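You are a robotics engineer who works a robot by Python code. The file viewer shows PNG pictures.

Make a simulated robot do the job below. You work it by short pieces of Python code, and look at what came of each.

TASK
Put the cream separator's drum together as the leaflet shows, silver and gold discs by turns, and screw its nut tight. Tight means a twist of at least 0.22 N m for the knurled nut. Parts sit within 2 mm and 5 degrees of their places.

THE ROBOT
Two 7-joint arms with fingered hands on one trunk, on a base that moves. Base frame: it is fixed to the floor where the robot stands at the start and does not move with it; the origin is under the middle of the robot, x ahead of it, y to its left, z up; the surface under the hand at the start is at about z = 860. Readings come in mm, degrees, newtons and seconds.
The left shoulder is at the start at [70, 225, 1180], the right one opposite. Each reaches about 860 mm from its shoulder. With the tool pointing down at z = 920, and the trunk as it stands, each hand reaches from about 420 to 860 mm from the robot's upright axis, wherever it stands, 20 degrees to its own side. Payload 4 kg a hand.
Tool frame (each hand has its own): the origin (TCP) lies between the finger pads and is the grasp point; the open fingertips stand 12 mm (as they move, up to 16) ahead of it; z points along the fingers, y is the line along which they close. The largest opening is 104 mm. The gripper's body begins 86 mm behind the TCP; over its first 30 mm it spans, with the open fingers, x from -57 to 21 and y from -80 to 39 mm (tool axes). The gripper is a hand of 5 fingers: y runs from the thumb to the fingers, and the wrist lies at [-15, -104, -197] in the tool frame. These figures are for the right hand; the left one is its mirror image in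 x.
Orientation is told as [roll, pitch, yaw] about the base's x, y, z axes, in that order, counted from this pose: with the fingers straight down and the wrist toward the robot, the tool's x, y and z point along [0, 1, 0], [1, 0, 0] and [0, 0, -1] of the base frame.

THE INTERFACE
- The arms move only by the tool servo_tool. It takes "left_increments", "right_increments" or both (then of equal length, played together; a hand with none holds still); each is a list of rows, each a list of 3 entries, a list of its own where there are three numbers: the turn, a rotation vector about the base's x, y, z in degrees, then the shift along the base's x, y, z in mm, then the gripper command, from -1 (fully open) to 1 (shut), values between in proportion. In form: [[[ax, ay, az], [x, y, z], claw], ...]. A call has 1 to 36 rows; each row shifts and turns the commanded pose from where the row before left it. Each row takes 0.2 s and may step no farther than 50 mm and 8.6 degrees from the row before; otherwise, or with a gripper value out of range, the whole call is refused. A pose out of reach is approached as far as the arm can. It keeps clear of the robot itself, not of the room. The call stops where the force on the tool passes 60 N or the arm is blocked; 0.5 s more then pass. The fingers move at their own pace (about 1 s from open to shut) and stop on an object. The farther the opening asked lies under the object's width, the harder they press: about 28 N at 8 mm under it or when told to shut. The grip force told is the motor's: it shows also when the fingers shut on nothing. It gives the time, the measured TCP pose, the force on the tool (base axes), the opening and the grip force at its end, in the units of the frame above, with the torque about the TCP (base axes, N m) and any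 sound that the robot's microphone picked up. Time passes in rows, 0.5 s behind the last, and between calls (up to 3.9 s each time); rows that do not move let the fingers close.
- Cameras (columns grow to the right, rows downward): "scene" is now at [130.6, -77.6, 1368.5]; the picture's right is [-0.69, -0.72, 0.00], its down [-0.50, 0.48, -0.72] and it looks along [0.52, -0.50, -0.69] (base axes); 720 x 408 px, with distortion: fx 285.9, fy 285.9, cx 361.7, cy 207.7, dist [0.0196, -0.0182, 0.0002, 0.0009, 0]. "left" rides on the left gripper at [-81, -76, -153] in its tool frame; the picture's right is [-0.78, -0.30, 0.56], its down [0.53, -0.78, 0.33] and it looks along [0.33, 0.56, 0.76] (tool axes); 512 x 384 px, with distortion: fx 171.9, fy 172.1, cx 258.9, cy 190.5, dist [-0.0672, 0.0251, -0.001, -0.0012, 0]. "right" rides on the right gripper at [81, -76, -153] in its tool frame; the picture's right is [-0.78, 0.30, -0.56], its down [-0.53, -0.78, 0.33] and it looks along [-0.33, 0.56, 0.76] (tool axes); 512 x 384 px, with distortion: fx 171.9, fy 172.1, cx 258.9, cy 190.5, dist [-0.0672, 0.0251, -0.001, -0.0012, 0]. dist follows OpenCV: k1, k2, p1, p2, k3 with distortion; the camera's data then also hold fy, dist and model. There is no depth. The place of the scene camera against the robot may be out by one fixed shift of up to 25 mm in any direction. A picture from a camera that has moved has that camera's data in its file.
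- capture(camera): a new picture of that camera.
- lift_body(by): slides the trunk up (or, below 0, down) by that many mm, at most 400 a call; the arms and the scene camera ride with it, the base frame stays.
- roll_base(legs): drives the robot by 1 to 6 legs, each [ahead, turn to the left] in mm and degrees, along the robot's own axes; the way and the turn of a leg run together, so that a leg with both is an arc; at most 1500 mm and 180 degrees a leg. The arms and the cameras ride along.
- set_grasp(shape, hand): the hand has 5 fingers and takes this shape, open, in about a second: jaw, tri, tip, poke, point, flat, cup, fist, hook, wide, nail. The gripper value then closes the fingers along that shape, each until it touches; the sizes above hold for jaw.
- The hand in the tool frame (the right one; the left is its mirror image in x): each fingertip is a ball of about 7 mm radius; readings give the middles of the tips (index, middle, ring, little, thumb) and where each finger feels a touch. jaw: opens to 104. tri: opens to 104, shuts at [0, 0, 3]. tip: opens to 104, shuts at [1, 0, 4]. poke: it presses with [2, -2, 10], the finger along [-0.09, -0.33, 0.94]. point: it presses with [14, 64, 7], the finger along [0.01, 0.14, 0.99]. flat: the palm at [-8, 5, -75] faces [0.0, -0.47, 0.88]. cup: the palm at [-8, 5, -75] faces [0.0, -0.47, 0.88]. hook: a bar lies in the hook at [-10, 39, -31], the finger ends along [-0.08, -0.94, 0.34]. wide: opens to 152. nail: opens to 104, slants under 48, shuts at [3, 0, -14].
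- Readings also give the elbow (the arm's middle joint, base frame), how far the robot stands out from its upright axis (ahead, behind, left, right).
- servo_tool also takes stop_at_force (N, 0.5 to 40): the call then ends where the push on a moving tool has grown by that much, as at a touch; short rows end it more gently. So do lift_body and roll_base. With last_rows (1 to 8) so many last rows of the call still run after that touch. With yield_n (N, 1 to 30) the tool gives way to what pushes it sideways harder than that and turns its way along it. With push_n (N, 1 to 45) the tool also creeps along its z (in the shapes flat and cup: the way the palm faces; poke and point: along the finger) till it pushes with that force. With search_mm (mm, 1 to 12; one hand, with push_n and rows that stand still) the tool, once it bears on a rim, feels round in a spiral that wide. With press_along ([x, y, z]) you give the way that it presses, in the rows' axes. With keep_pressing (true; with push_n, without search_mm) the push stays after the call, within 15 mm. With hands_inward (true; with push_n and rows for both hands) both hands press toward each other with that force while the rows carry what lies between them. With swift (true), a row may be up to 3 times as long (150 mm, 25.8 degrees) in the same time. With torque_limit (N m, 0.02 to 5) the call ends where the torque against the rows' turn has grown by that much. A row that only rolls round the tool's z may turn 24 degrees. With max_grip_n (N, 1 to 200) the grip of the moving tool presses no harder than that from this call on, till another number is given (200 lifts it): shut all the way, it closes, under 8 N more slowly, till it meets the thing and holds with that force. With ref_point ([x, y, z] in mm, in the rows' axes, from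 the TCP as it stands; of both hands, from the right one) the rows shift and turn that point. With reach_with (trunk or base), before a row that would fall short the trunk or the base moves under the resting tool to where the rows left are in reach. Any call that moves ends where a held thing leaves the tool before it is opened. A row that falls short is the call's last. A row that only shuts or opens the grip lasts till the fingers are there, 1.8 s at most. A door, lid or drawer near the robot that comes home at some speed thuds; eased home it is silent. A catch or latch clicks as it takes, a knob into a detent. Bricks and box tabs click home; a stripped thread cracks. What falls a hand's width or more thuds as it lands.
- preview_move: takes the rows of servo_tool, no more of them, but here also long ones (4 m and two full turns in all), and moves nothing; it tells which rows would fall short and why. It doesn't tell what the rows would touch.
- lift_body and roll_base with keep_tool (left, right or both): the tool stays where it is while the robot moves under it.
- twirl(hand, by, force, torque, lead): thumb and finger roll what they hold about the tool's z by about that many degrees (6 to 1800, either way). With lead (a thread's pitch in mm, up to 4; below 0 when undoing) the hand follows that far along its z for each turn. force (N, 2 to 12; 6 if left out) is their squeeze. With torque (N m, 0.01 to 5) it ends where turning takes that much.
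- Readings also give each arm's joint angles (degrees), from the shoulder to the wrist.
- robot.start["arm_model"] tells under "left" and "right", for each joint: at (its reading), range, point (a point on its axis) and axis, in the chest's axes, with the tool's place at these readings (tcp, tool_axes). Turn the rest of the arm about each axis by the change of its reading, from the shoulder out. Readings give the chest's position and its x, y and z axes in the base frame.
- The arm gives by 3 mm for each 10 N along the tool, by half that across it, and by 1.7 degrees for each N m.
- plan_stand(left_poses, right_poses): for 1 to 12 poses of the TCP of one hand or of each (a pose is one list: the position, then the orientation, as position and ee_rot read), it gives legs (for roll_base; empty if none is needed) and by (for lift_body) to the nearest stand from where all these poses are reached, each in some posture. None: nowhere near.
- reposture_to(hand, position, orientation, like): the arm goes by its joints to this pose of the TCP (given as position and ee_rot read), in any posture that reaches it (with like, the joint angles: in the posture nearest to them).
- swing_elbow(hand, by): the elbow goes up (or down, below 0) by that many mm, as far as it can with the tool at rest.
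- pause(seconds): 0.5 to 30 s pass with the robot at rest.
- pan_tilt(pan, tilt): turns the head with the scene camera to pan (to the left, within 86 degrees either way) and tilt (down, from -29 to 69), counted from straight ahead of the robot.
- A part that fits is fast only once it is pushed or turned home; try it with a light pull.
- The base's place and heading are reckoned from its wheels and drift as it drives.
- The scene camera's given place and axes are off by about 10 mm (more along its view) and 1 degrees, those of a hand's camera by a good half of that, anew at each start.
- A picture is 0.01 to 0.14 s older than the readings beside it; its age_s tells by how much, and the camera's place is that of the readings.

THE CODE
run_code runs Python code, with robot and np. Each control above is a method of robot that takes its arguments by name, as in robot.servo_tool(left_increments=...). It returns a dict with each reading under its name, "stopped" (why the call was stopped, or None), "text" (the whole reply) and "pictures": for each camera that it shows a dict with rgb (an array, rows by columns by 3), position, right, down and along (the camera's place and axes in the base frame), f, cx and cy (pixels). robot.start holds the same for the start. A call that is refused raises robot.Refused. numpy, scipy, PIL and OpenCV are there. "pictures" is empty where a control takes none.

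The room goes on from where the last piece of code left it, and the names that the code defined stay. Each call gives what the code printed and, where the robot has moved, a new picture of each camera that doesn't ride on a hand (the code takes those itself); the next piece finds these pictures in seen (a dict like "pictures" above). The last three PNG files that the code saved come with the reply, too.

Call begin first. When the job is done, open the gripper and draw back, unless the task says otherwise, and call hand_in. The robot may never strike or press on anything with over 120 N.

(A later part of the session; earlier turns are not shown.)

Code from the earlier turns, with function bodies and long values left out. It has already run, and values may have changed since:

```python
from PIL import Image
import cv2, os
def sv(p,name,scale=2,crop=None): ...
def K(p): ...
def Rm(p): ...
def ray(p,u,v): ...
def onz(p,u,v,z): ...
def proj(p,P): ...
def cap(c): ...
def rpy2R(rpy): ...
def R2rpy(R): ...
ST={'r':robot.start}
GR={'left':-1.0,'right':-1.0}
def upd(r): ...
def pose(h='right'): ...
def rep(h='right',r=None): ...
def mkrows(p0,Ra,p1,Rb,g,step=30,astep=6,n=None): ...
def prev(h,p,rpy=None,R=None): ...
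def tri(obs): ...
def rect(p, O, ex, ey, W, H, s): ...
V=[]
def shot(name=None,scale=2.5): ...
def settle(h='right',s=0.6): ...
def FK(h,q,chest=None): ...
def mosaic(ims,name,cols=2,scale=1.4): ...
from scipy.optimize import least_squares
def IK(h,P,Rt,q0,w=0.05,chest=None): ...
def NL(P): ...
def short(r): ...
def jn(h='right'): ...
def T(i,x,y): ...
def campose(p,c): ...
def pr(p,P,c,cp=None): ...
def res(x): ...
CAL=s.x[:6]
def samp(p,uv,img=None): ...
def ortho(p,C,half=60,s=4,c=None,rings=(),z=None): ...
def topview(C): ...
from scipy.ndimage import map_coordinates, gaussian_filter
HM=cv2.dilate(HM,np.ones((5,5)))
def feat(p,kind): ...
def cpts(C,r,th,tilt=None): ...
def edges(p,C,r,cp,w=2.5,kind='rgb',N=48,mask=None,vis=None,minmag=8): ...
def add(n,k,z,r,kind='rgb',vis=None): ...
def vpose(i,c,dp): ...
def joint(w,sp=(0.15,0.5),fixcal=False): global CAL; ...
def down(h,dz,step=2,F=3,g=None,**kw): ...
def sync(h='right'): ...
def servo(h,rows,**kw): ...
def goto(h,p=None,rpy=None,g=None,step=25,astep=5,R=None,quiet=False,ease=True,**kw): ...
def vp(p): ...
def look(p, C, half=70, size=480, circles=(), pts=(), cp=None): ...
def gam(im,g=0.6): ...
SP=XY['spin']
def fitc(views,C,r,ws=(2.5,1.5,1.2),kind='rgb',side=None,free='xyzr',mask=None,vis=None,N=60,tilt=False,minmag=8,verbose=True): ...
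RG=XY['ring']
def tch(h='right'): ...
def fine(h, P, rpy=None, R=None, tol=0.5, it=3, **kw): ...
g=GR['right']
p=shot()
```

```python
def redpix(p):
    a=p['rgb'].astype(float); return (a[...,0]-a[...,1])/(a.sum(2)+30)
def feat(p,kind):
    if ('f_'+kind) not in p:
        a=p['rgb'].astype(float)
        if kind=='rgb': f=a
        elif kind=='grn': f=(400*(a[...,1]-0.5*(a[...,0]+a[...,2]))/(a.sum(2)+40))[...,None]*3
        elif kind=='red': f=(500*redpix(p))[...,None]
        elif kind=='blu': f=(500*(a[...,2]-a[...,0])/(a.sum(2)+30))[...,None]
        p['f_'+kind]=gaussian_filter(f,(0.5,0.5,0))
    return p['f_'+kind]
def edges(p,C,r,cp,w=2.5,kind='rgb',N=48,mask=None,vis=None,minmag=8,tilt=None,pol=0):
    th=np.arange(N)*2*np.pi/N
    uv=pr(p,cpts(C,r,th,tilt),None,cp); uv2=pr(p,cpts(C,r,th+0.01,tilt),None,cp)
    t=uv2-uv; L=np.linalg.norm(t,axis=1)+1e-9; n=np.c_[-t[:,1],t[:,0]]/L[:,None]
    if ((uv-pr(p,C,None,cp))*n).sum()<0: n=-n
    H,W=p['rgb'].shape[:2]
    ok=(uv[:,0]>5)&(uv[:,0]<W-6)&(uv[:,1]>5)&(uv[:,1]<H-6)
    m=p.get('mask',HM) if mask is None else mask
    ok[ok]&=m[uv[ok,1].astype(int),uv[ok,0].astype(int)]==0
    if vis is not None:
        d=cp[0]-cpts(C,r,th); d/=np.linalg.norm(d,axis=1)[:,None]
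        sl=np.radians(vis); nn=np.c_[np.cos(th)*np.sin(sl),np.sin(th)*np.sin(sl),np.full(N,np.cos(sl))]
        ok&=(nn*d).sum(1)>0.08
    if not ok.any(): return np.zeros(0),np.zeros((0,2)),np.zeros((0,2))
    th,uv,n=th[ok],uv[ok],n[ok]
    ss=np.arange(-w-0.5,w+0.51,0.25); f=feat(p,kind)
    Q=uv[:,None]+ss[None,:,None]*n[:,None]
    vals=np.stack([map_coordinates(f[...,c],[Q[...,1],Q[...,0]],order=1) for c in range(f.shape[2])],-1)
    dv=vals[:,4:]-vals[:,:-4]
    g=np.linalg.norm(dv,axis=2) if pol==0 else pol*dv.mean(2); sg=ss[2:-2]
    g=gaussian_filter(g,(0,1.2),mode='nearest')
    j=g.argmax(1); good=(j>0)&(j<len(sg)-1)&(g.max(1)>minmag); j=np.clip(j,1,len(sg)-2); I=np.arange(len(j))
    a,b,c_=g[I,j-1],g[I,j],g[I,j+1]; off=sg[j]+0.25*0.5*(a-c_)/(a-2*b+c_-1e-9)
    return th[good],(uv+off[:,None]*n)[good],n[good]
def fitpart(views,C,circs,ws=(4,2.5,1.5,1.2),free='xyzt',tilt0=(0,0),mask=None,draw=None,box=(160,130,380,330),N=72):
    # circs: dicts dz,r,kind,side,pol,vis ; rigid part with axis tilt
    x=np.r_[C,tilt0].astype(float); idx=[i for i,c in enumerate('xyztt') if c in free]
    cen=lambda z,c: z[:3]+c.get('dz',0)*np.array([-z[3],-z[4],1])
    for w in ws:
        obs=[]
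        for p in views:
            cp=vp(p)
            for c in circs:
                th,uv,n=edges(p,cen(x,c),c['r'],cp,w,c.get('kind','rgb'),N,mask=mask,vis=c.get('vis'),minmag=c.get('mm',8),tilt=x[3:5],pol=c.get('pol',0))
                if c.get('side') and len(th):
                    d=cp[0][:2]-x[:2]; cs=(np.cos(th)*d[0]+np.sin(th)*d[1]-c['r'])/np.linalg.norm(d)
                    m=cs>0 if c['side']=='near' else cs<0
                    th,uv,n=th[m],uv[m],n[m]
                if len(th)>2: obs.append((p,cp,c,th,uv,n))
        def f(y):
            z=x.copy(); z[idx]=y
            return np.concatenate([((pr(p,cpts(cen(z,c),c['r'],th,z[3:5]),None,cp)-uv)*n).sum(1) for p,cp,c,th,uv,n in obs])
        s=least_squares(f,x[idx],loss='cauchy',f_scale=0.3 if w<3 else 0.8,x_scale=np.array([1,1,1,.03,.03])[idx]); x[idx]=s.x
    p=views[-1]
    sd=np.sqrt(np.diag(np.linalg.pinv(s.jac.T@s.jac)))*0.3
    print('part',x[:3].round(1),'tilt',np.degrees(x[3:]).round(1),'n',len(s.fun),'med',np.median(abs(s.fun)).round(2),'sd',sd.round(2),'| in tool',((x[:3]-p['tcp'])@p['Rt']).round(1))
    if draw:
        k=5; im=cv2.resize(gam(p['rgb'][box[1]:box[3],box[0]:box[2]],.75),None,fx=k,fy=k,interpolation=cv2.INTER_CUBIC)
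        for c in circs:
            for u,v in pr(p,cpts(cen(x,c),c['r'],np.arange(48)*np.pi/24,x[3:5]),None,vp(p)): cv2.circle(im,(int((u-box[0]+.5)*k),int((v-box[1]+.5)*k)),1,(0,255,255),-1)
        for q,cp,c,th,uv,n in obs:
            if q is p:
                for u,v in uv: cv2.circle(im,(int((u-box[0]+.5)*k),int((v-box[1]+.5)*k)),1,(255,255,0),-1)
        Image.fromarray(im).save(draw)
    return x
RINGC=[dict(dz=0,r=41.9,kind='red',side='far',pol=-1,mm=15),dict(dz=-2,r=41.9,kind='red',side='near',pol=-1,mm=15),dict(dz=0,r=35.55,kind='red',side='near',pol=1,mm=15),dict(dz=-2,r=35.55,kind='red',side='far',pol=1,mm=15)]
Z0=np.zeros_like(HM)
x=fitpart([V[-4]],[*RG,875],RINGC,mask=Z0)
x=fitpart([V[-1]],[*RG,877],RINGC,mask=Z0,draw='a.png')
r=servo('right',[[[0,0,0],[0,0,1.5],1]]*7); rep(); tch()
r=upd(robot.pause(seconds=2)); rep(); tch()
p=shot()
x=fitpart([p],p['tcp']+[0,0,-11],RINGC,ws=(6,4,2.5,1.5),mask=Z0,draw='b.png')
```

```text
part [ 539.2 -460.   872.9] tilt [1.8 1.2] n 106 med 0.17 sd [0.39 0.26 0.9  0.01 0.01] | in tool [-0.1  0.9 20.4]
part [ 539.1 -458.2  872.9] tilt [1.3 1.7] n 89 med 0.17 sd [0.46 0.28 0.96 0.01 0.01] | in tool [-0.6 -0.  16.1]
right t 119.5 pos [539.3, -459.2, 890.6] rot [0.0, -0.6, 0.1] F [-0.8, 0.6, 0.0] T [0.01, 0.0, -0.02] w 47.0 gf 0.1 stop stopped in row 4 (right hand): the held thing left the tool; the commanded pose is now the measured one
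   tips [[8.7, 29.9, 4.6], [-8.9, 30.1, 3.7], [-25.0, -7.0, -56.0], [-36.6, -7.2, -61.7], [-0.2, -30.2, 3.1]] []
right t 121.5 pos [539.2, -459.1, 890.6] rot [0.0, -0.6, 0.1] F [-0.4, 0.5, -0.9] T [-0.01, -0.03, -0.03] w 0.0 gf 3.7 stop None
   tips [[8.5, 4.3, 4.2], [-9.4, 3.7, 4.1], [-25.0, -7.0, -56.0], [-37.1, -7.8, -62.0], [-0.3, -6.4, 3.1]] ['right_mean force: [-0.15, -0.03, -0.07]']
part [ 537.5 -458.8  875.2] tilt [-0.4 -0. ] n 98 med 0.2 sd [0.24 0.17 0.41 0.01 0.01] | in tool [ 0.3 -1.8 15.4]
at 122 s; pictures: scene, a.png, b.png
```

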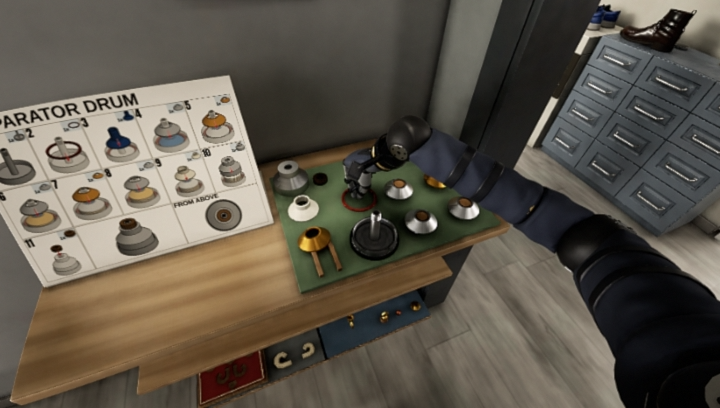

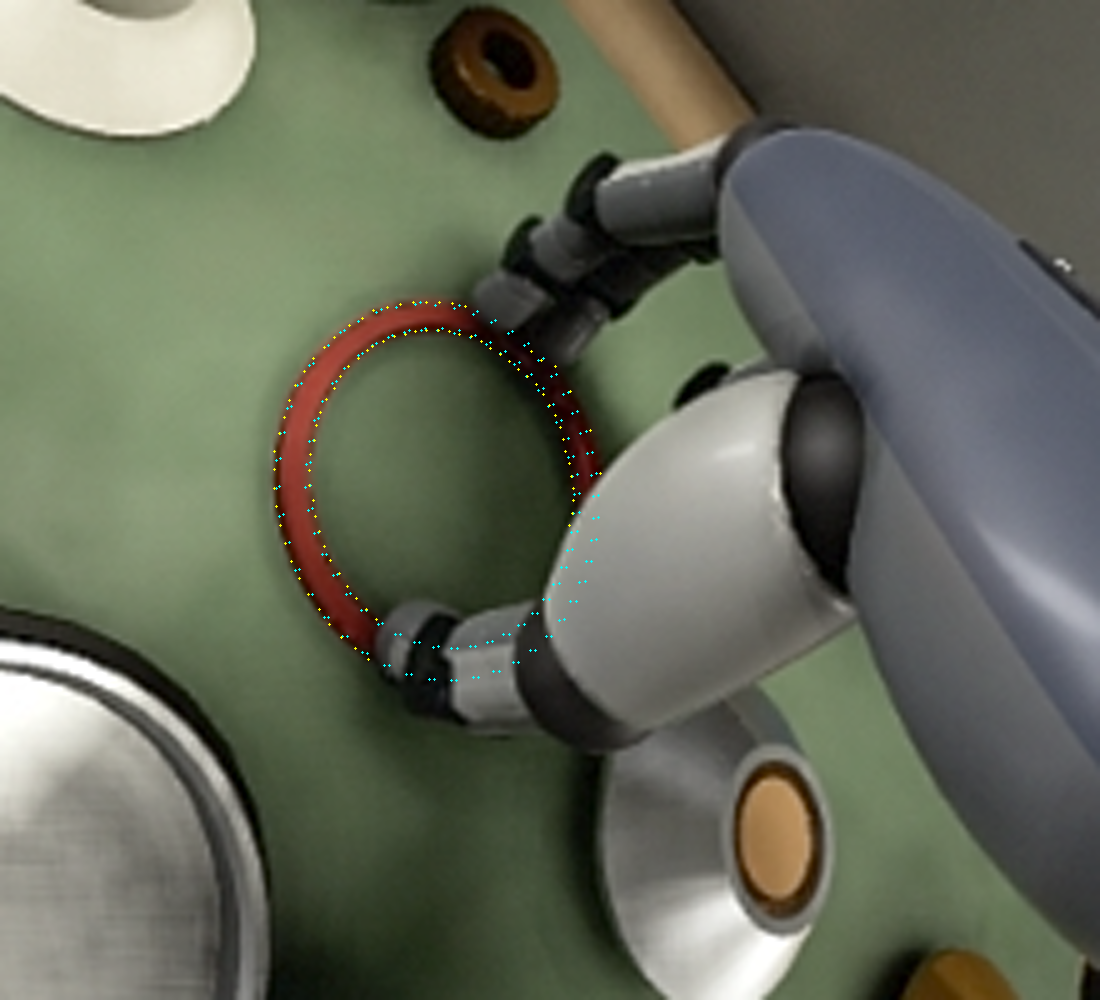

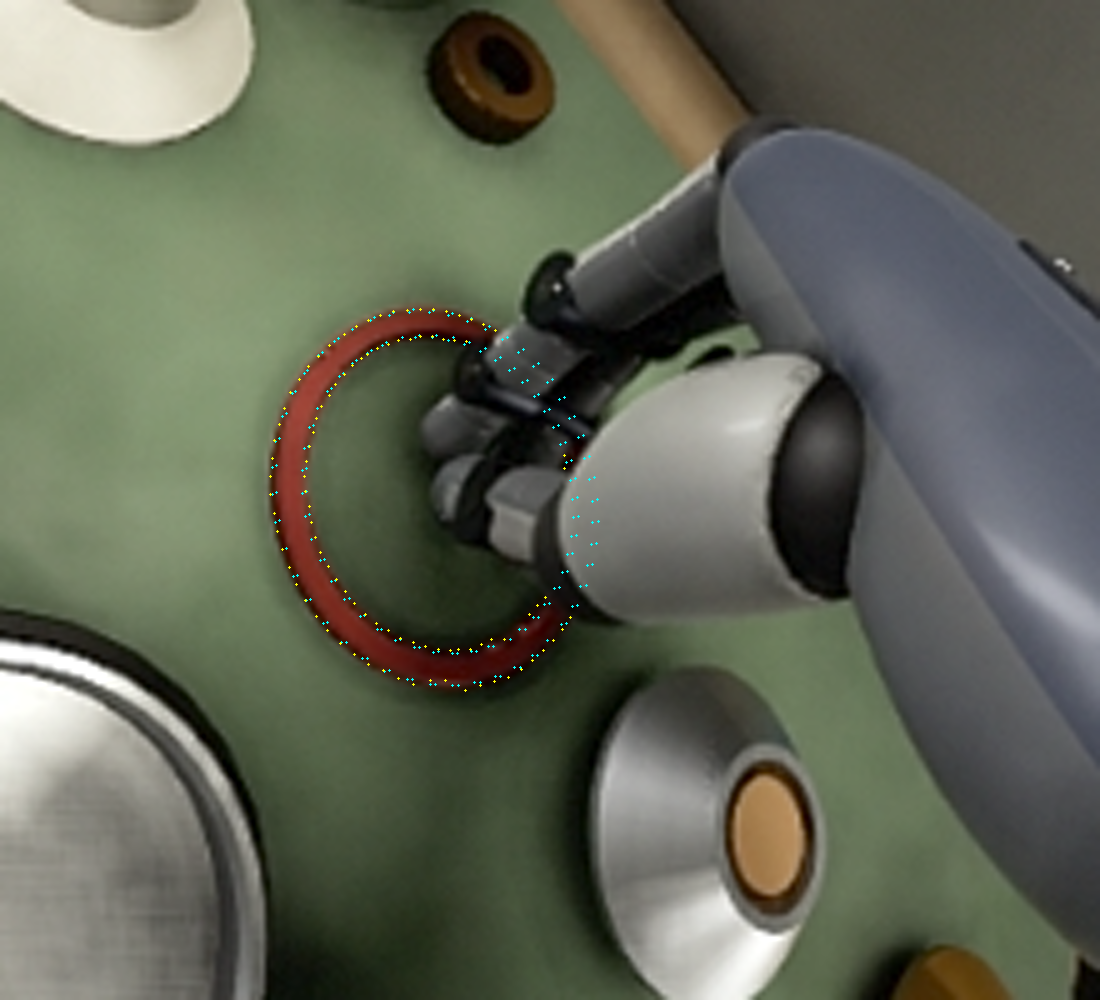

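```python
goto('right',[540,-459,945],[0,0,0],step=10,g=0.5)
r=upd(robot.set_grasp(shape='nail',hand='right')); GR['right']=-1; sync(); rep(); tch()
ims=[]
for g in [0.0,0.3,0.5,0.65,0.85,1]:
    r=servo('right',[[[0,0,0],[0,0,0],g]]*2,max_grip_n=5); r=upd(robot.pause(seconds=1)); print(g,r['right_gripper_width'],r['right_fingertips'])
    p=cap('right'); p['tcp'],p['Rt']=pose(); p['tips']=np.array(r['right_fingertips'])
    im=cv2.resize(gam(p['rgb'][160:290,220:350],.7),None,fx=4,fy=4,interpolation=cv2.INTER_CUBIC)
    W=p['tcp']+p['tips']@p['Rt'].T; uv=pr(p,W,CAL); o,_=campose(p,CAL)
    for (u,v),w in list(zip(uv,W))[::4]:
        cv2.circle(im,(int((u-220+.5)*4),int((v-160+.5)*4)),int(4*172*7/np.linalg.norm(w-o)),(0,255,255),1)
    ims.append(im)
mosaic(ims,'a.png',3,1)
```

```text
right t 123.8 pos [539.5, -456.4, 945.1] rot [0.0, 0.1, 0.2] F [-0.3, -0.6, 0.4] T [0.03, 0.0, 0.01] w 27.1 gf 0.0 stop None
right t 124.8 pos [539.7, -456.3, 944.9] rot [0.0, 0.1, 0.2] F [-0.2, 0.3, 0.3] T [0.0, -0.01, -0.03] w 100.2 gf 0.2 stop None
   tips [[1.3, 54.7, 3.8], [-8.9, -3.9, -44.7], [-25.1, -6.0, -55.1], [-37.4, -7.8, -62.5], [0.1, -59.4, 1.5]] []
0.0 52.6 [[0.0, 33.1, -11.3], [-8.9, -3.6, -47.0], [-25.0, -6.7, -56.6], [-35.4, -9.0, -61.9], [0.2, -33.9, -11.8]]
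0.3 37.2 [[2.1, 25.1, -14.3], [-8.9, -3.6, -47.0], [-24.6, -7.2, -55.1], [-35.4, -9.0, -61.9], [2.0, -26.2, -15.4]]
0.5 25.8 [[1.9, 20.3, -14.3], [-8.9, -3.6, -47.0], [-24.8, -6.8, -55.8], [-35.4, -9.0, -61.9], [2.3, -20.4, -15.0]]
0.65 17.1 [[2.7, 16.1, -12.7], [-8.9, -3.6, -47.0], [-25.6, -7.1, -55.6], [-35.4, -9.0, -61.9], [1.3, -16.9, -14.7]]
0.85 7.9 [[4.1, 10.6, -13.5], [-8.9, -3.6, -47.0], [-25.6, -7.1, -55.6], [-35.4, -9.0, -61.9], [2.1, -11.8, -14.4]]
1 0.0 [[3.9, 4.7, -12.5], [-8.4, -4.2, -57.0], [-25.4, -5.3, -64.0], [-37.4, -5.6, -68.8], [2.8, -7.1, -15.7]]
at 139 s; pictures: scene, a.png
```

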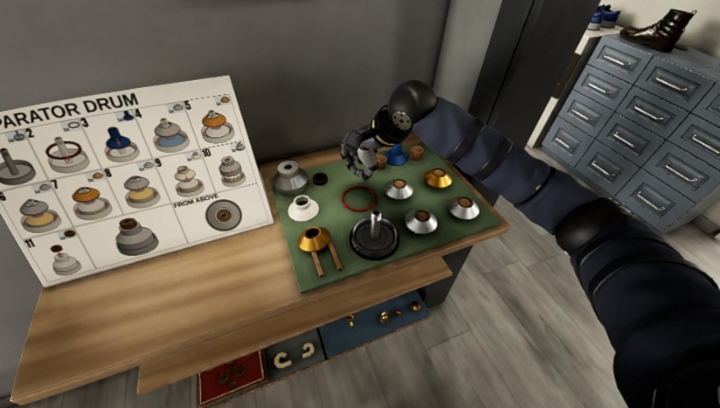

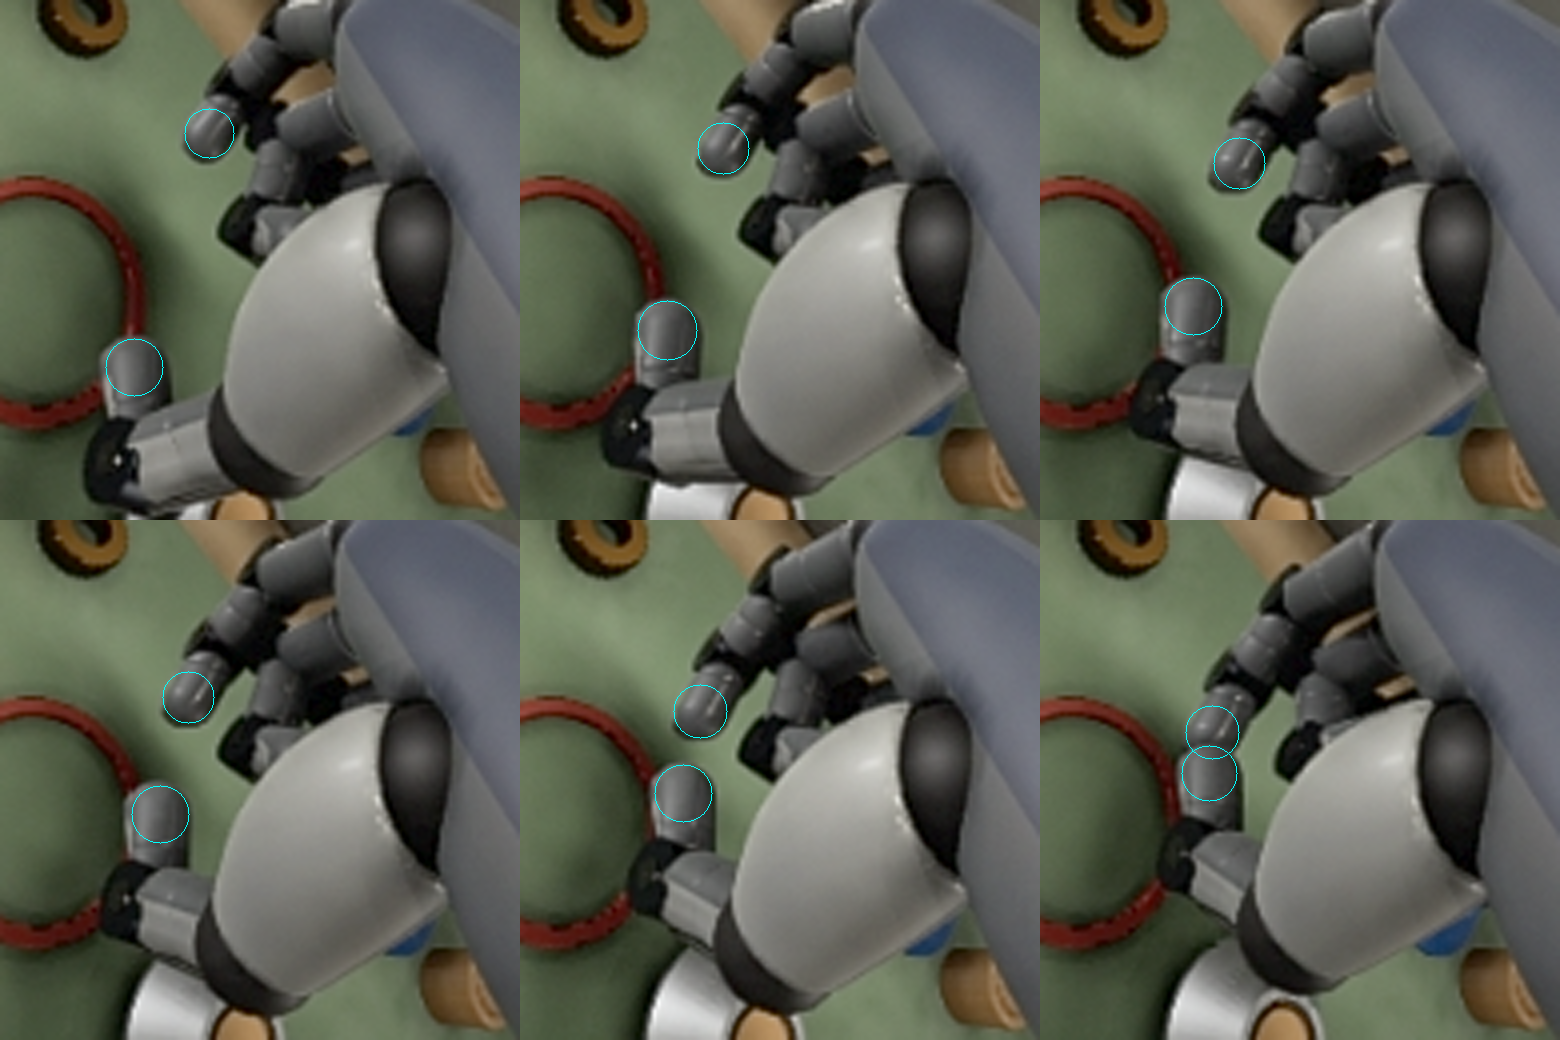

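```python
def cray(p,u,v,cp=None):
    o,R=campose(p,CAL) if cp is None else cp
    n=cv2.undistortPoints(np.array([[[u,v]]],float),K(p),np.array(p['dist']))[0,0]
    d=R@np.array([n[0],n[1],1]); return o,d/np.linalg.norm(d)
def toolpt(p,u,v,x):
    o,d=cray(p,u,v); o=(o-p['tcp'])@p['Rt']; d=d@p['Rt']; return (o+d*(x-o[0])/d[0]).round(1)
r=servo('right',[[[0,0,0],[0,0,0],0.85]]*2); settle()
p=cap('right'); p['tcp'],p['Rt']=pose()
Image.fromarray(cv2.resize(gam(p['rgb'][140:300,220:380],.6),None,fx=7,fy=7,interpolation=cv2.INTER_CUBIC)).save('a.png')
r=upd(robot.pan_tilt(pan=-20,tilt=45))
goto('right',[500,-400,1040],[0,0,35]); settle(); jn()
s=cap('scene'); c=proj(s,pose()[0]+[0,0,40])[0]; sv(s,'b.png',8,(int(c[0]-70),int(c[1]-60),int(c[0]+70),int(c[1]+60))); Sn=s; Sn['tcp'],Sn['Rt']=pose(); print(c,s['position'])
pn=p
```

```text
right t 144.4 pos [500.2, -401.3, 1038.8] rot [0.0, -0.3, 34.7] F [0.3, -0.2, -0.2] T [-0.02, -0.01, 0.02] w 8.4 gf 0.0 stop None
   q [62.5, 43.1, -40.7, 102.3, 80.4, -85.2, -8.6] elbow [171.3, -564.8, 1078.1] chest [54.2, -45.7, 1179.6]
[355.18026223 156.10499178] [ 183.1 -137.8 1364.9]
at 145 s; pictures: scene, a.png, b.png
```

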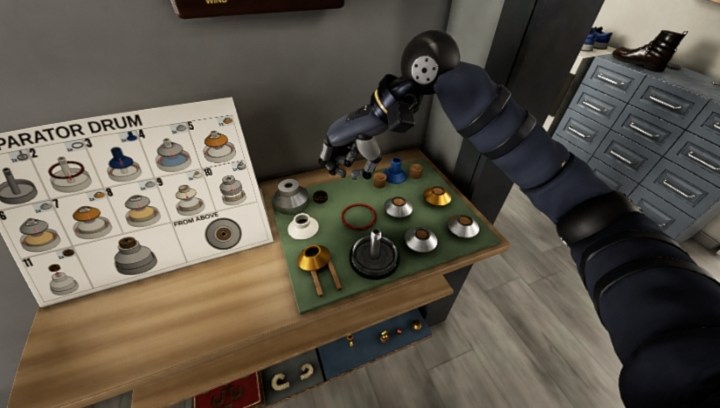

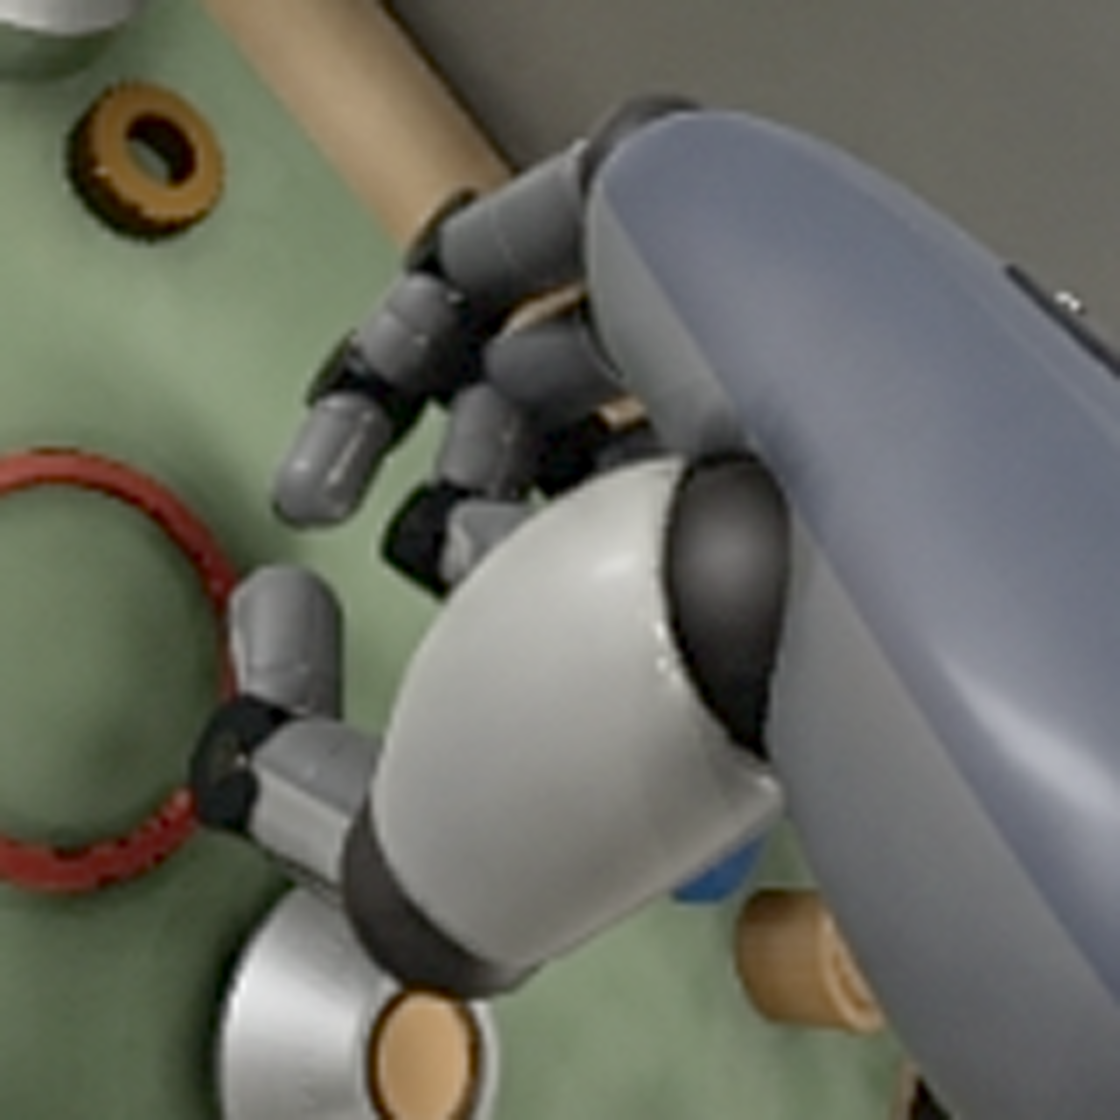

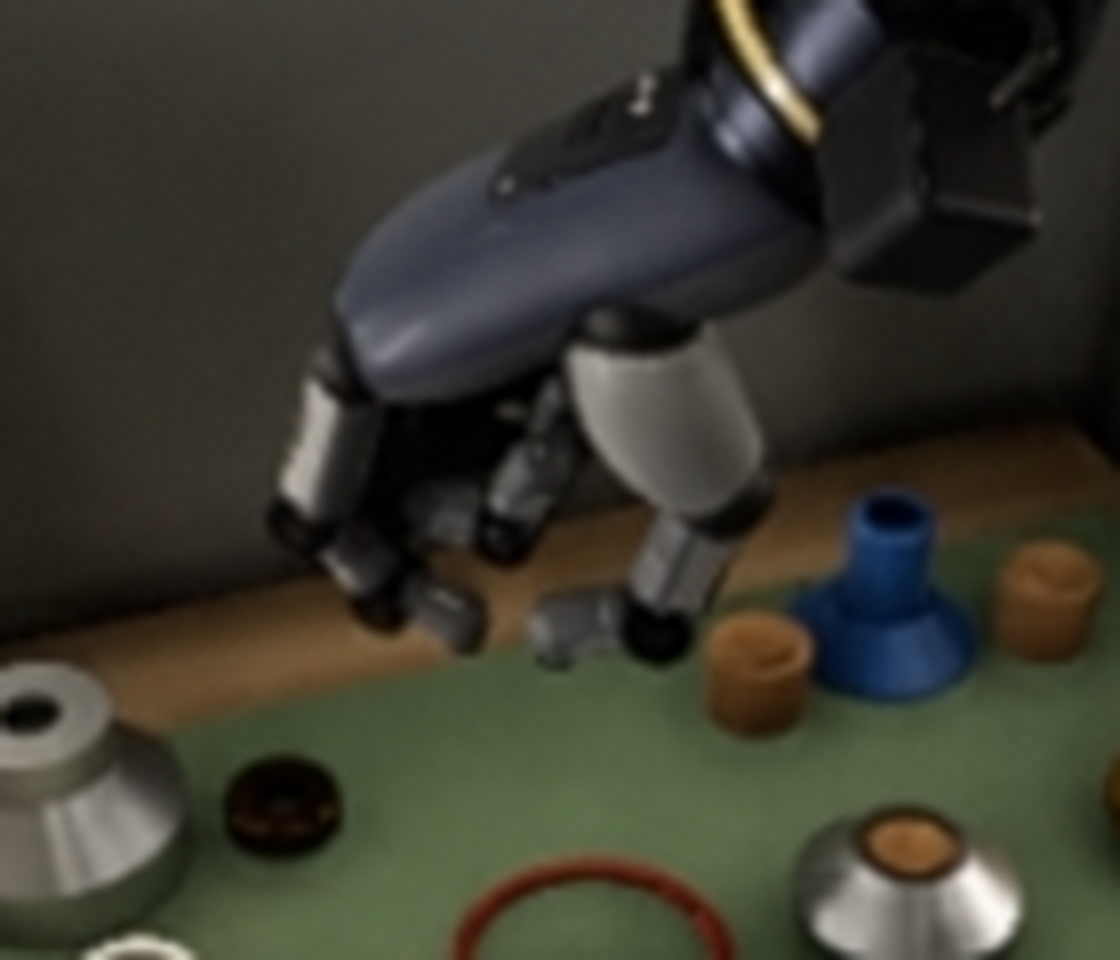

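```python
tips=np.array(ST['r']['right_fingertips']); W=Sn['tcp']+tips@Sn['Rt'].T
uv=proj(Sn,W[[0,4]]); obs=np.array([[455,618],[560,630]])/8+[285,96]-0.5; sh=(uv-obs).mean(0); print(uv-obs)
def tt(a,b):
    o1,d1=cray(pn,a[0]/7+220-.5,a[1]/7+140-.5); o1=(o1-pn['tcp'])@pn['Rt']; d1=d1@pn['Rt']
    u=np.array(b)/8+[285,96]-.5+sh; d2=ray(Sn,*u)@Sn['Rt']; o2=(Sn['position']-Sn['tcp'])@Sn['Rt']
    A=np.zeros((3,3));bb=np.zeros(3)
    for o,d in((o1,d1),(o2,d2)): M=np.eye(3)-np.outer(d,d);A+=M;bb+=M@o
    X=np.linalg.solve(A,bb); return X.round(1),np.linalg.norm(np.cross(X-o1,d1)).round(1),(o2+d2*(8-o2[0])/d2[0]).round(1)
print('PIP',tt((460,255),(305,518)),'DIP',tt((368,385),(385,597)),'MCP',tt((650,160),(360,360)),'thIP',tt((250,765),(657,630)),'thMCP',tt((420,905),(720,495)))
print('PIP outer',tt((420,225),(266,515)))
```

```text
[[ 7.64893413 -4.11779633]
 [ 7.0432237  -4.91974143]]
PIP (array([  2.6,  45.1, -33.7]), np.float64(1.0), array([  8. ,  43.3, -38.7])) DIP (array([  1.3,  28.4, -15.3]), np.float64(0.2), array([  8. ,  26.1, -20.8])) MCP (array([ 11.4,  26.9, -80.3]), np.float64(1.4), array([  8. ,  28.3, -79.7])) thIP (array([  4. , -34.2, -20.3]), np.float64(0.4), array([  8. , -35.4, -23.3])) thMCP (array([  0.4, -47.4, -54.1]), np.float64(1.5), array([  8. , -47.2, -59.9]))
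PIP outer (array([  7.5,  50.6, -32.9]), np.float64(4.7), array([  8. ,  52.3, -38. ]))
at 145 s; pictures: none, as the robot has not moved
```

```python
psi=15; Rt=rpy2R([0,0,psi])
goto('right',[520,-465,930],[0,0,psi],g=0.65); settle(); p=shot()
x=fitpart([p],[537.5,-458.8,875],RINGC,mask=Z0,free='xy'); RG=x[:2]
PIN=np.r_[RG,872]-38.7*Rt[:,1]
Tt=PIN-Rt@np.array([2.2,-0.4,0]); Tt[2]=877
goto('right',Tt+[0,0,10],step=10); goto('right',Tt,step=3); fine('right',Tt,[0,0,psi],tol=0.8,it=2); tch(); jn()
p=shot(); x=fitpart([p],[*RG,875],RINGC,mask=Z0,free='xy',draw='a.png',box=(160,100,380,300))
```

```text
right t 147.5 pos [520.4, -466.8, 930.8] rot [0.4, -0.1, 14.9] F [-0.1, 0.1, 0.1] T [-0.02, 0.01, 0.01] w 17.4 gf 0.0 stop None
part [ 538.8 -459.8  875. ] tilt [0. 0.] n 124 med 0.15 sd [0.07 0.07] | in tool [ 1.5 19.4 56. ]
right t 150.4 pos [501.3, -473.7, 886.9] rot [0.4, -0.1, 14.9] F [0.7, 0.5, 0.2] T [0.0, -0.02, 0.04] w 17.4 gf 0.1 stop None
right t 151.5 pos [502.5, -473.9, 877.1] rot [0.4, -0.1, 14.9] F [-0.3, 0.6, 0.1] T [-0.02, 0.0, -0.02] w 17.4 gf 0.0 stop None
right t 152.9 pos [500.7, -470.8, 877.3] rot [0.4, -0.1, 14.9] F [0.4, 0.2, 0.3] T [-0.02, 0.0, 0.0] w 17.4 gf 0.1 stop None
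   cmd-meas [ 1.9  1.  -0.9]
   tips [[3.1, 15.4, -12.9], [-9.0, -4.4, -46.9], [-25.1, -6.9, -54.3], [-35.7, -6.8, -61.7], [2.3, -16.3, -14.9]] []
   q [43.4, 49.5, -43.7, 98.8, 64.1, -63.6, -1.6] elbow [99.2, -566.4, 1024.0] chest [54.3, -45.7, 1179.5]
part [ 539.1 -457.5  875. ] tilt [0. 0.] n 92 med 0.18 sd [0.09 0.09] | in tool [ 3.  40.5  2.4]
at 153 s; pictures: scene, a.png
```

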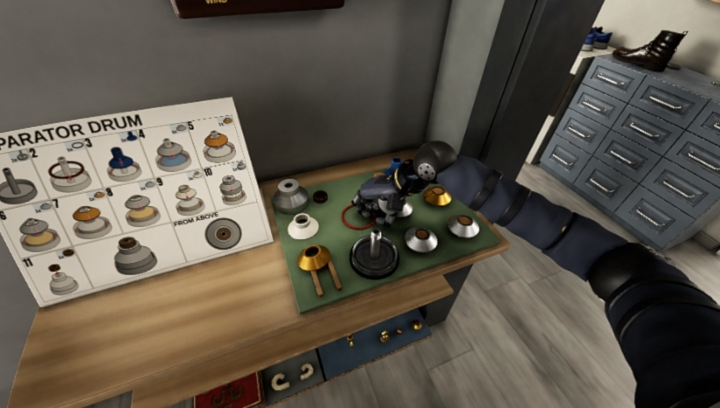

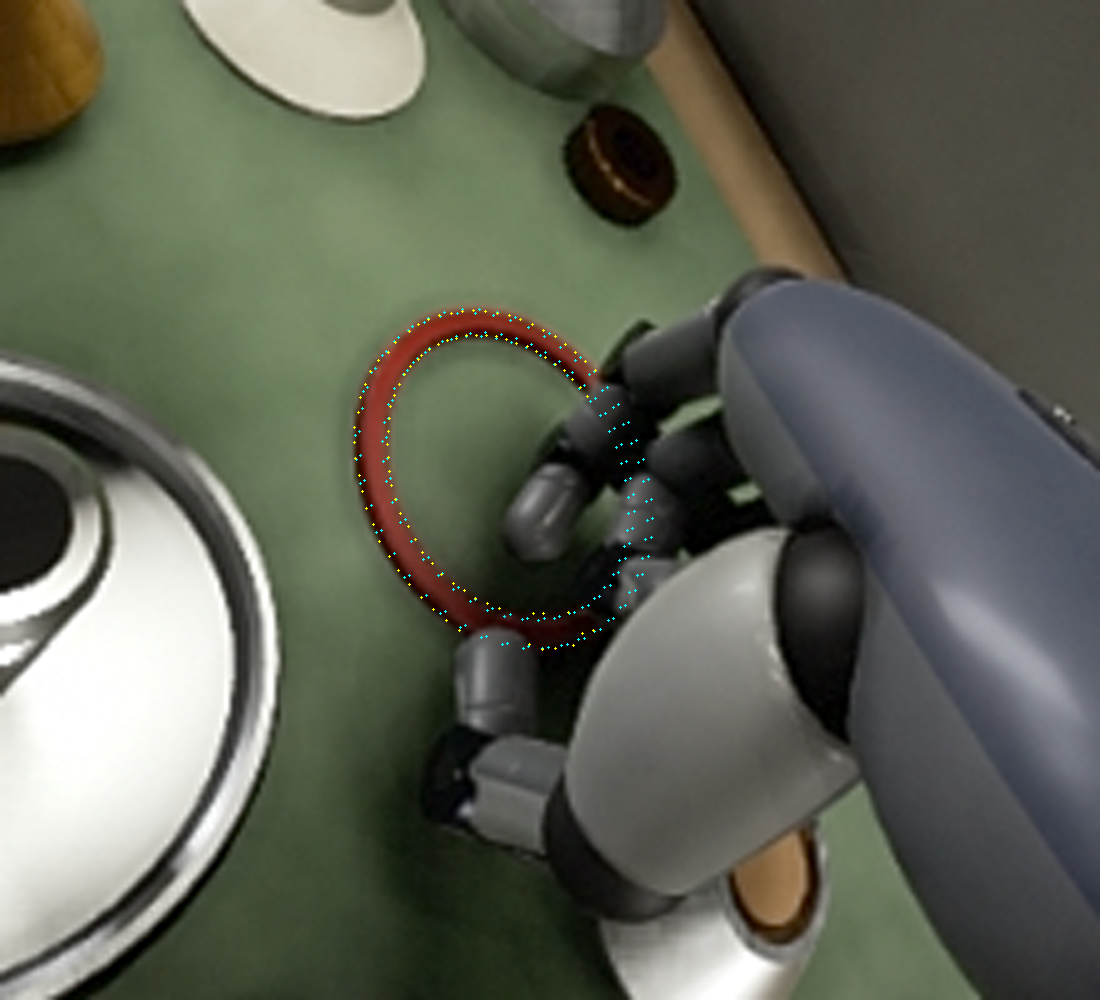

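```python
r=servo('right',[[[0,0,0],(Rt[:,1]*0.7+[0,0,-1]).tolist(),0.65]]*2)
r=down('right',14,step=1,F=2.5); tch()
r=servo('right',[[[0,0,0],[0,0,0],0.65]]*4,push_n=3); rep(); tch()
p=shot(); x=fitpart([p],[*RG,875],RINGC,mask=Z0,free='xy')
r=servo('right',[[[0,0,0],[0,0,0],1]]*6,push_n=3,max_grip_n=5); rep(); tch()
p=shot(); x=fitpart([p],[*RG,875],RINGC,mask=Z0,draw='a.png',box=(160,100,380,300))
```

```text
right t 156.8 pos [504.0, -472.0, 865.0] rot [0.4, -0.1, 14.9] F [-0.1, -0.4, 0.2] T [-0.02, 0.04, 0.05] w 18.4 gf 0.0 stop stopped in row 13 (right hand): the force on the tool changed by as much as was asked; the commanded pose now lies on the row's line, as far along as the tool got
   tips [[3.2, 15.4, -14.3], [-9.0, -4.4, -46.9], [-25.1, -6.9, -54.3], [-35.7, -6.8, -61.7], [2.3, -16.3, -14.9]] ['right_touch: [[7.1, 11.7, -7.0], -, -, -, -]']
right t 157.8 pos [503.9, -470.7, 865.2] rot [0.4, -0.2, 14.9] F [-0.5, 0.2, 2.4] T [0.0, -0.01, 0.01] w 18.4 gf 0.2 stop None
   tips [[3.2, 15.4, -14.3], [-9.0, -4.4, -46.9], [-25.1, -6.9, -54.3], [-35.7, -6.8, -61.7], [2.3, -16.3, -14.9]] ['right_mean force: [0.34, -0.43, 2.43]', 'right_touch: [[6.8, 13.4, -6.8], -, -, -, [2.4, -17.3, -6.7]]']
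part [ 539.8 -459.4  875. ] tilt [0. 0.] n 91 med 0.15 sd [0.08 0.08] | in tool [ 1.8 37.6 -9.7]
right t 159.5 pos [504.2, -470.3, 865.2] rot [0.4, -0.1, 14.9] F [0.7, 1.1, 2.7] T [0.02, 0.01, 0.02] w 3.0 gf 5.3 stop None
   tips [[3.6, 5.2, -14.4], [-8.6, -3.6, -52.5], [-24.8, -7.1, -60.5], [-36.5, -8.8, -66.7], [2.4, -12.2, -16.0]] ['right_mean force: [1.27, 0.35, 2.99]', 'right_touch: [[2.2, 2.1, -8.5], -, -, -, [2.1, -5.8, -10.5]]']
part [ 538.2 -459.4  877.7] tilt [-0.8 -2.2] n 82 med 0.16 sd [0.66 0.12 0.84 0.01 0.01] | in tool [  1.9  35.7 -12.4]
at 160 s; pictures: scene, a.png
```

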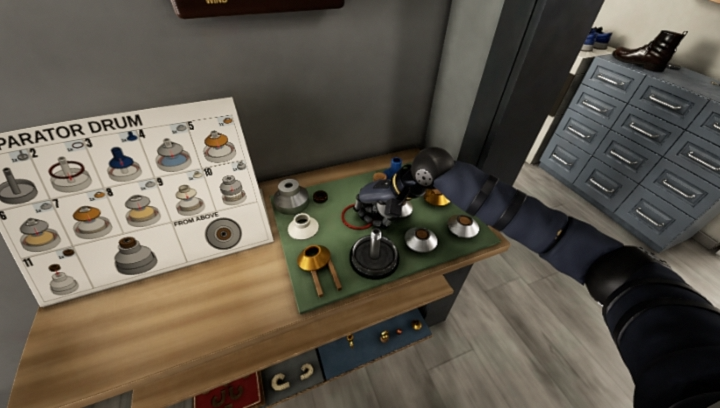

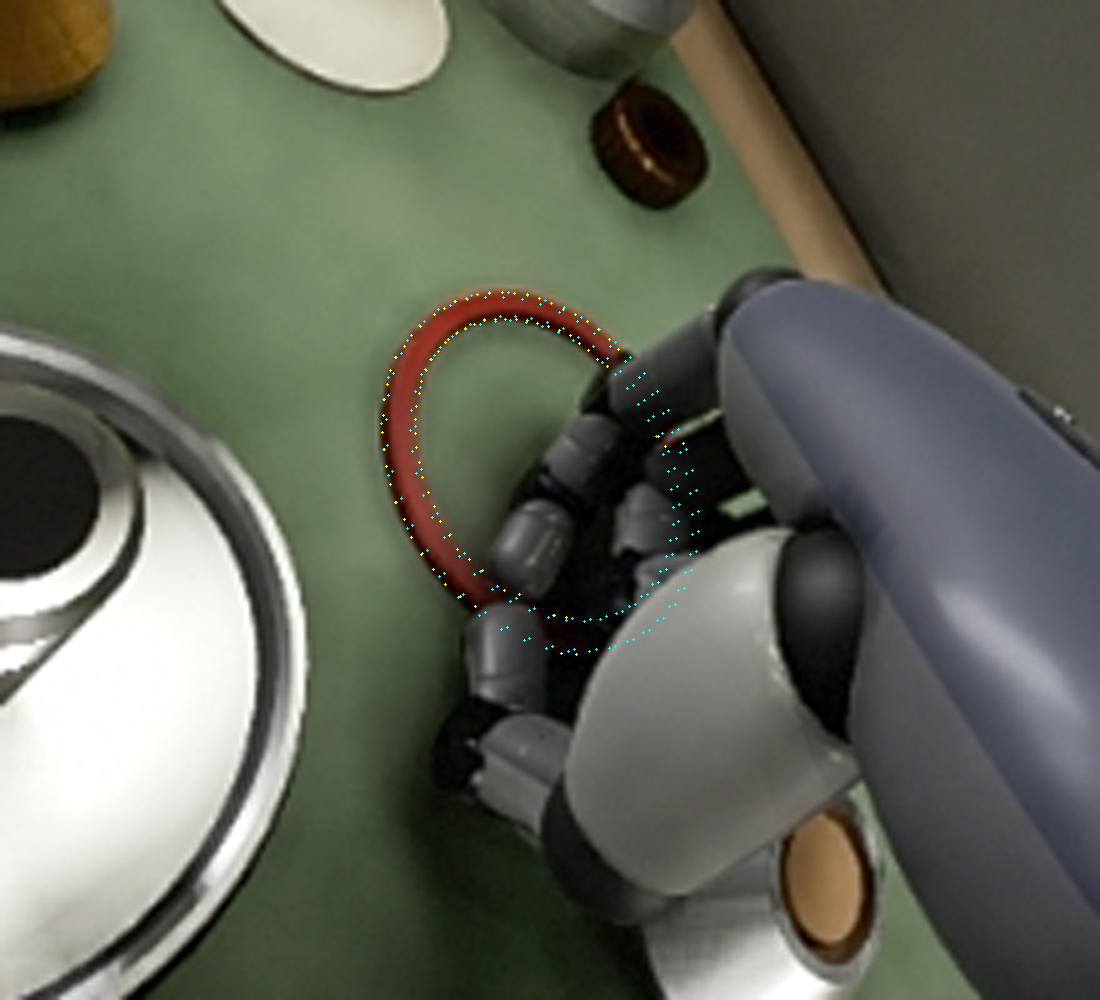

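```python
r=servo('right',[[[0,0,0],[0,0,2],1]]*2+[[[0,0,0],[0,0,4],1]]*4); rep(); tch()
r=upd(robot.pause(seconds=1.5)); rep(); tch()
p=shot(); x=fitpart([p],p['tcp']+p['Rt']@[2,36,-10],RINGC,ws=(8,5,3,2,1.2),mask=Z0,draw='a.png',box=(160,100,380,300))
```

```text
right t 161.2 pos [503.9, -469.8, 882.3] rot [0.4, -0.1, 14.9] F [-0.3, -0.3, -0.2] T [0.02, 0.02, 0.01] w 2.2 gf 5.3 stop None
   tips [[5.4, 4.9, -13.9], [-8.1, -2.6, -56.4], [-25.3, -5.2, -64.2], [-37.4, -6.1, -68.9], [2.4, -12.2, -16.0]] ['right_touch: [[2.3, 0.1, -9.0], -, -, -, [1.5, -7.3, -9.5]]']
right t 162.7 pos [503.9, -469.8, 882.3] rot [0.4, -0.1, 14.9] F [-0.5, 0.7, -0.1] T [0.01, 0.01, 0.03] w 2.2 gf 5.1 stop None
   tips [[5.4, 4.9, -13.9], [-8.1, -2.6, -56.4], [-25.3, -5.2, -64.2], [-37.4, -6.1, -68.9], [2.4, -12.2, -16.0]] ['right_mean force: [-0.14, -0.09, -0.11]', 'right_touch: [[2.6, 0.3, -8.6], -, -, -, [1.7, -6.6, -9.7]]']
part [ 538.1 -458.8  892.2] tilt [-1.3 -2.6] n 79 med 0.14 sd [0.54 0.11 0.71 0.01 0.01] | in tool [ 1.9 35.9 -9.8]
at 163 s; pictures: scene, a.png
```

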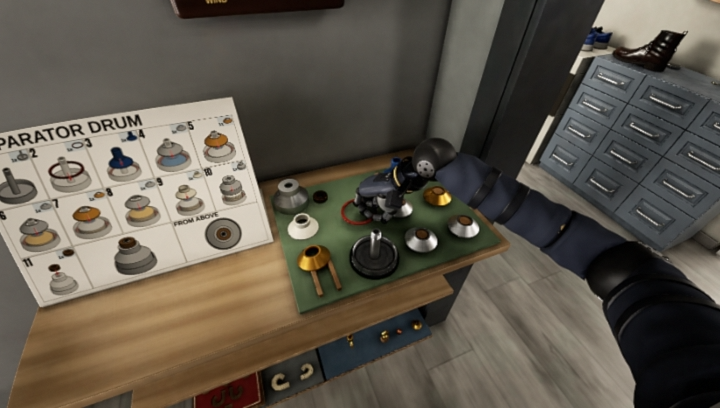

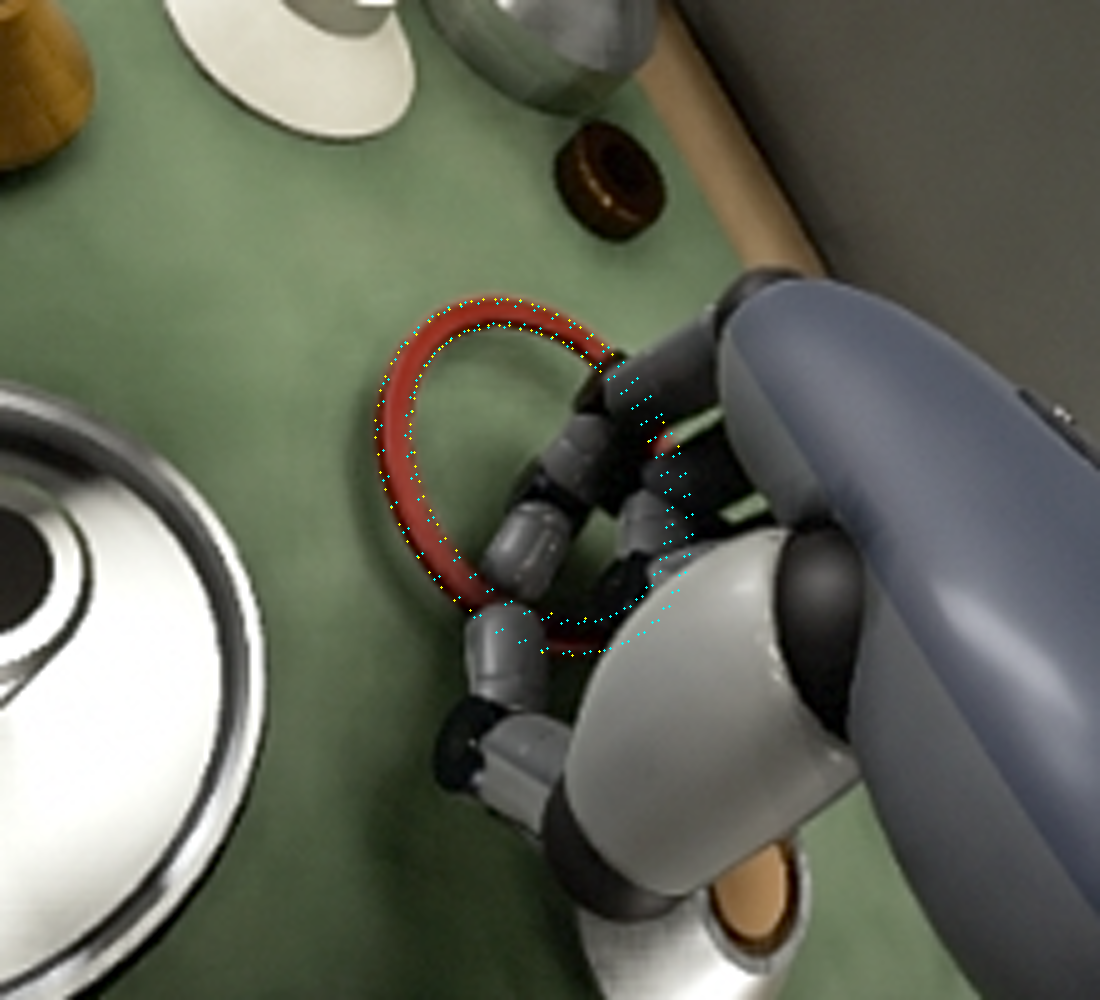

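```python
goto('right',[510,-468,965],[0,0,15],step=12); tch()
SPT=np.array([25.0,41.5,0])
Tt=np.r_[SP,0]-Rt@SPT; Tt[2]=962
goto('right',Tt,[0,0,15],step=12); settle(); rep(); tch(); jn()
p=shot(); x=fitpart([p],p['tcp']+p['Rt']@[2,36,-10],RINGC,ws=(5,3,2,1.2),mask=Z0,draw='a.png',box=(160,100,380,300))
BASEC=[dict(dz=0,r=46.25,kind='grn',side='far'),dict(dz=-21,r=50.4,kind='grn',side='near'),dict(dz=64.5,r=5.4,kind='rgb',pol=1)]
xb=fitpart([p],[*SP,891.5],BASEC,ws=(2.5,1.5,1.2),free='xy',draw='b.png',box=(160,100,380,300))
```

```text
right t 165.5 pos [510.2, -468.6, 962.2] rot [-0.1, 0.0, 14.9] F [-0.1, 0.4, -0.5] T [0.02, 0.01, 0.0] w 0.7 gf 4.6 stop None
   tips [[4.7, 4.1, -13.9], [-8.1, -2.6, -56.4], [-25.3, -5.2, -64.2], [-37.4, -6.1, -68.9], [3.1, -11.3, -15.1]] ['right_touch: [[4.2, -1.3, -7.8], -, -, -, [2.7, -7.1, -9.6]]']
right t 168.8 pos [395.7, -441.8, 960.8] rot [-0.2, 0.0, 14.9] F [-0.2, 0.6, -0.9] T [-0.01, 0.01, 0.02] w 0.8 gf 5.2 stop None
right t 169.4 pos [395.6, -441.9, 960.6] rot [-0.1, 0.0, 14.9] F [-0.1, 0.2, 0.5] T [-0.04, -0.01, -0.01] w 0.8 gf 5.4 stop None
   tips [[4.7, 4.1, -13.9], [-8.1, -2.6, -56.4], [-25.3, -5.2, -64.2], [-37.4, -6.1, -68.9], [3.1, -11.3, -15.1]] ['right_mean force: [-0.27, 0.1, -0.3]', 'right_touch: [[3.8, -1.9, -7.3], -, -, -, [2.8, -6.7, -9.3]]']
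   q [38.6, 67.3, -34.8, 125.4, 71.3, -68.5, 11.8] elbow [22.7, -598.0, 1081.0] chest [54.1, -45.8, 1179.5]
part [ 430.7 -430.4  969.7] tilt [ 3.2 -0.5] n 79 med 0.23 sd [0.39 0.17 0.53 0.01 0.01] | in tool [ 2.1 36.9 -9.1]
part [ 429.9 -406.3  891.5] tilt [0. 0.] n 124 med 0.19 sd [0.09 0.08] | in tool [25.7 42.3 69.1]
at 169 s; pictures: scene, a.png, b.png
```

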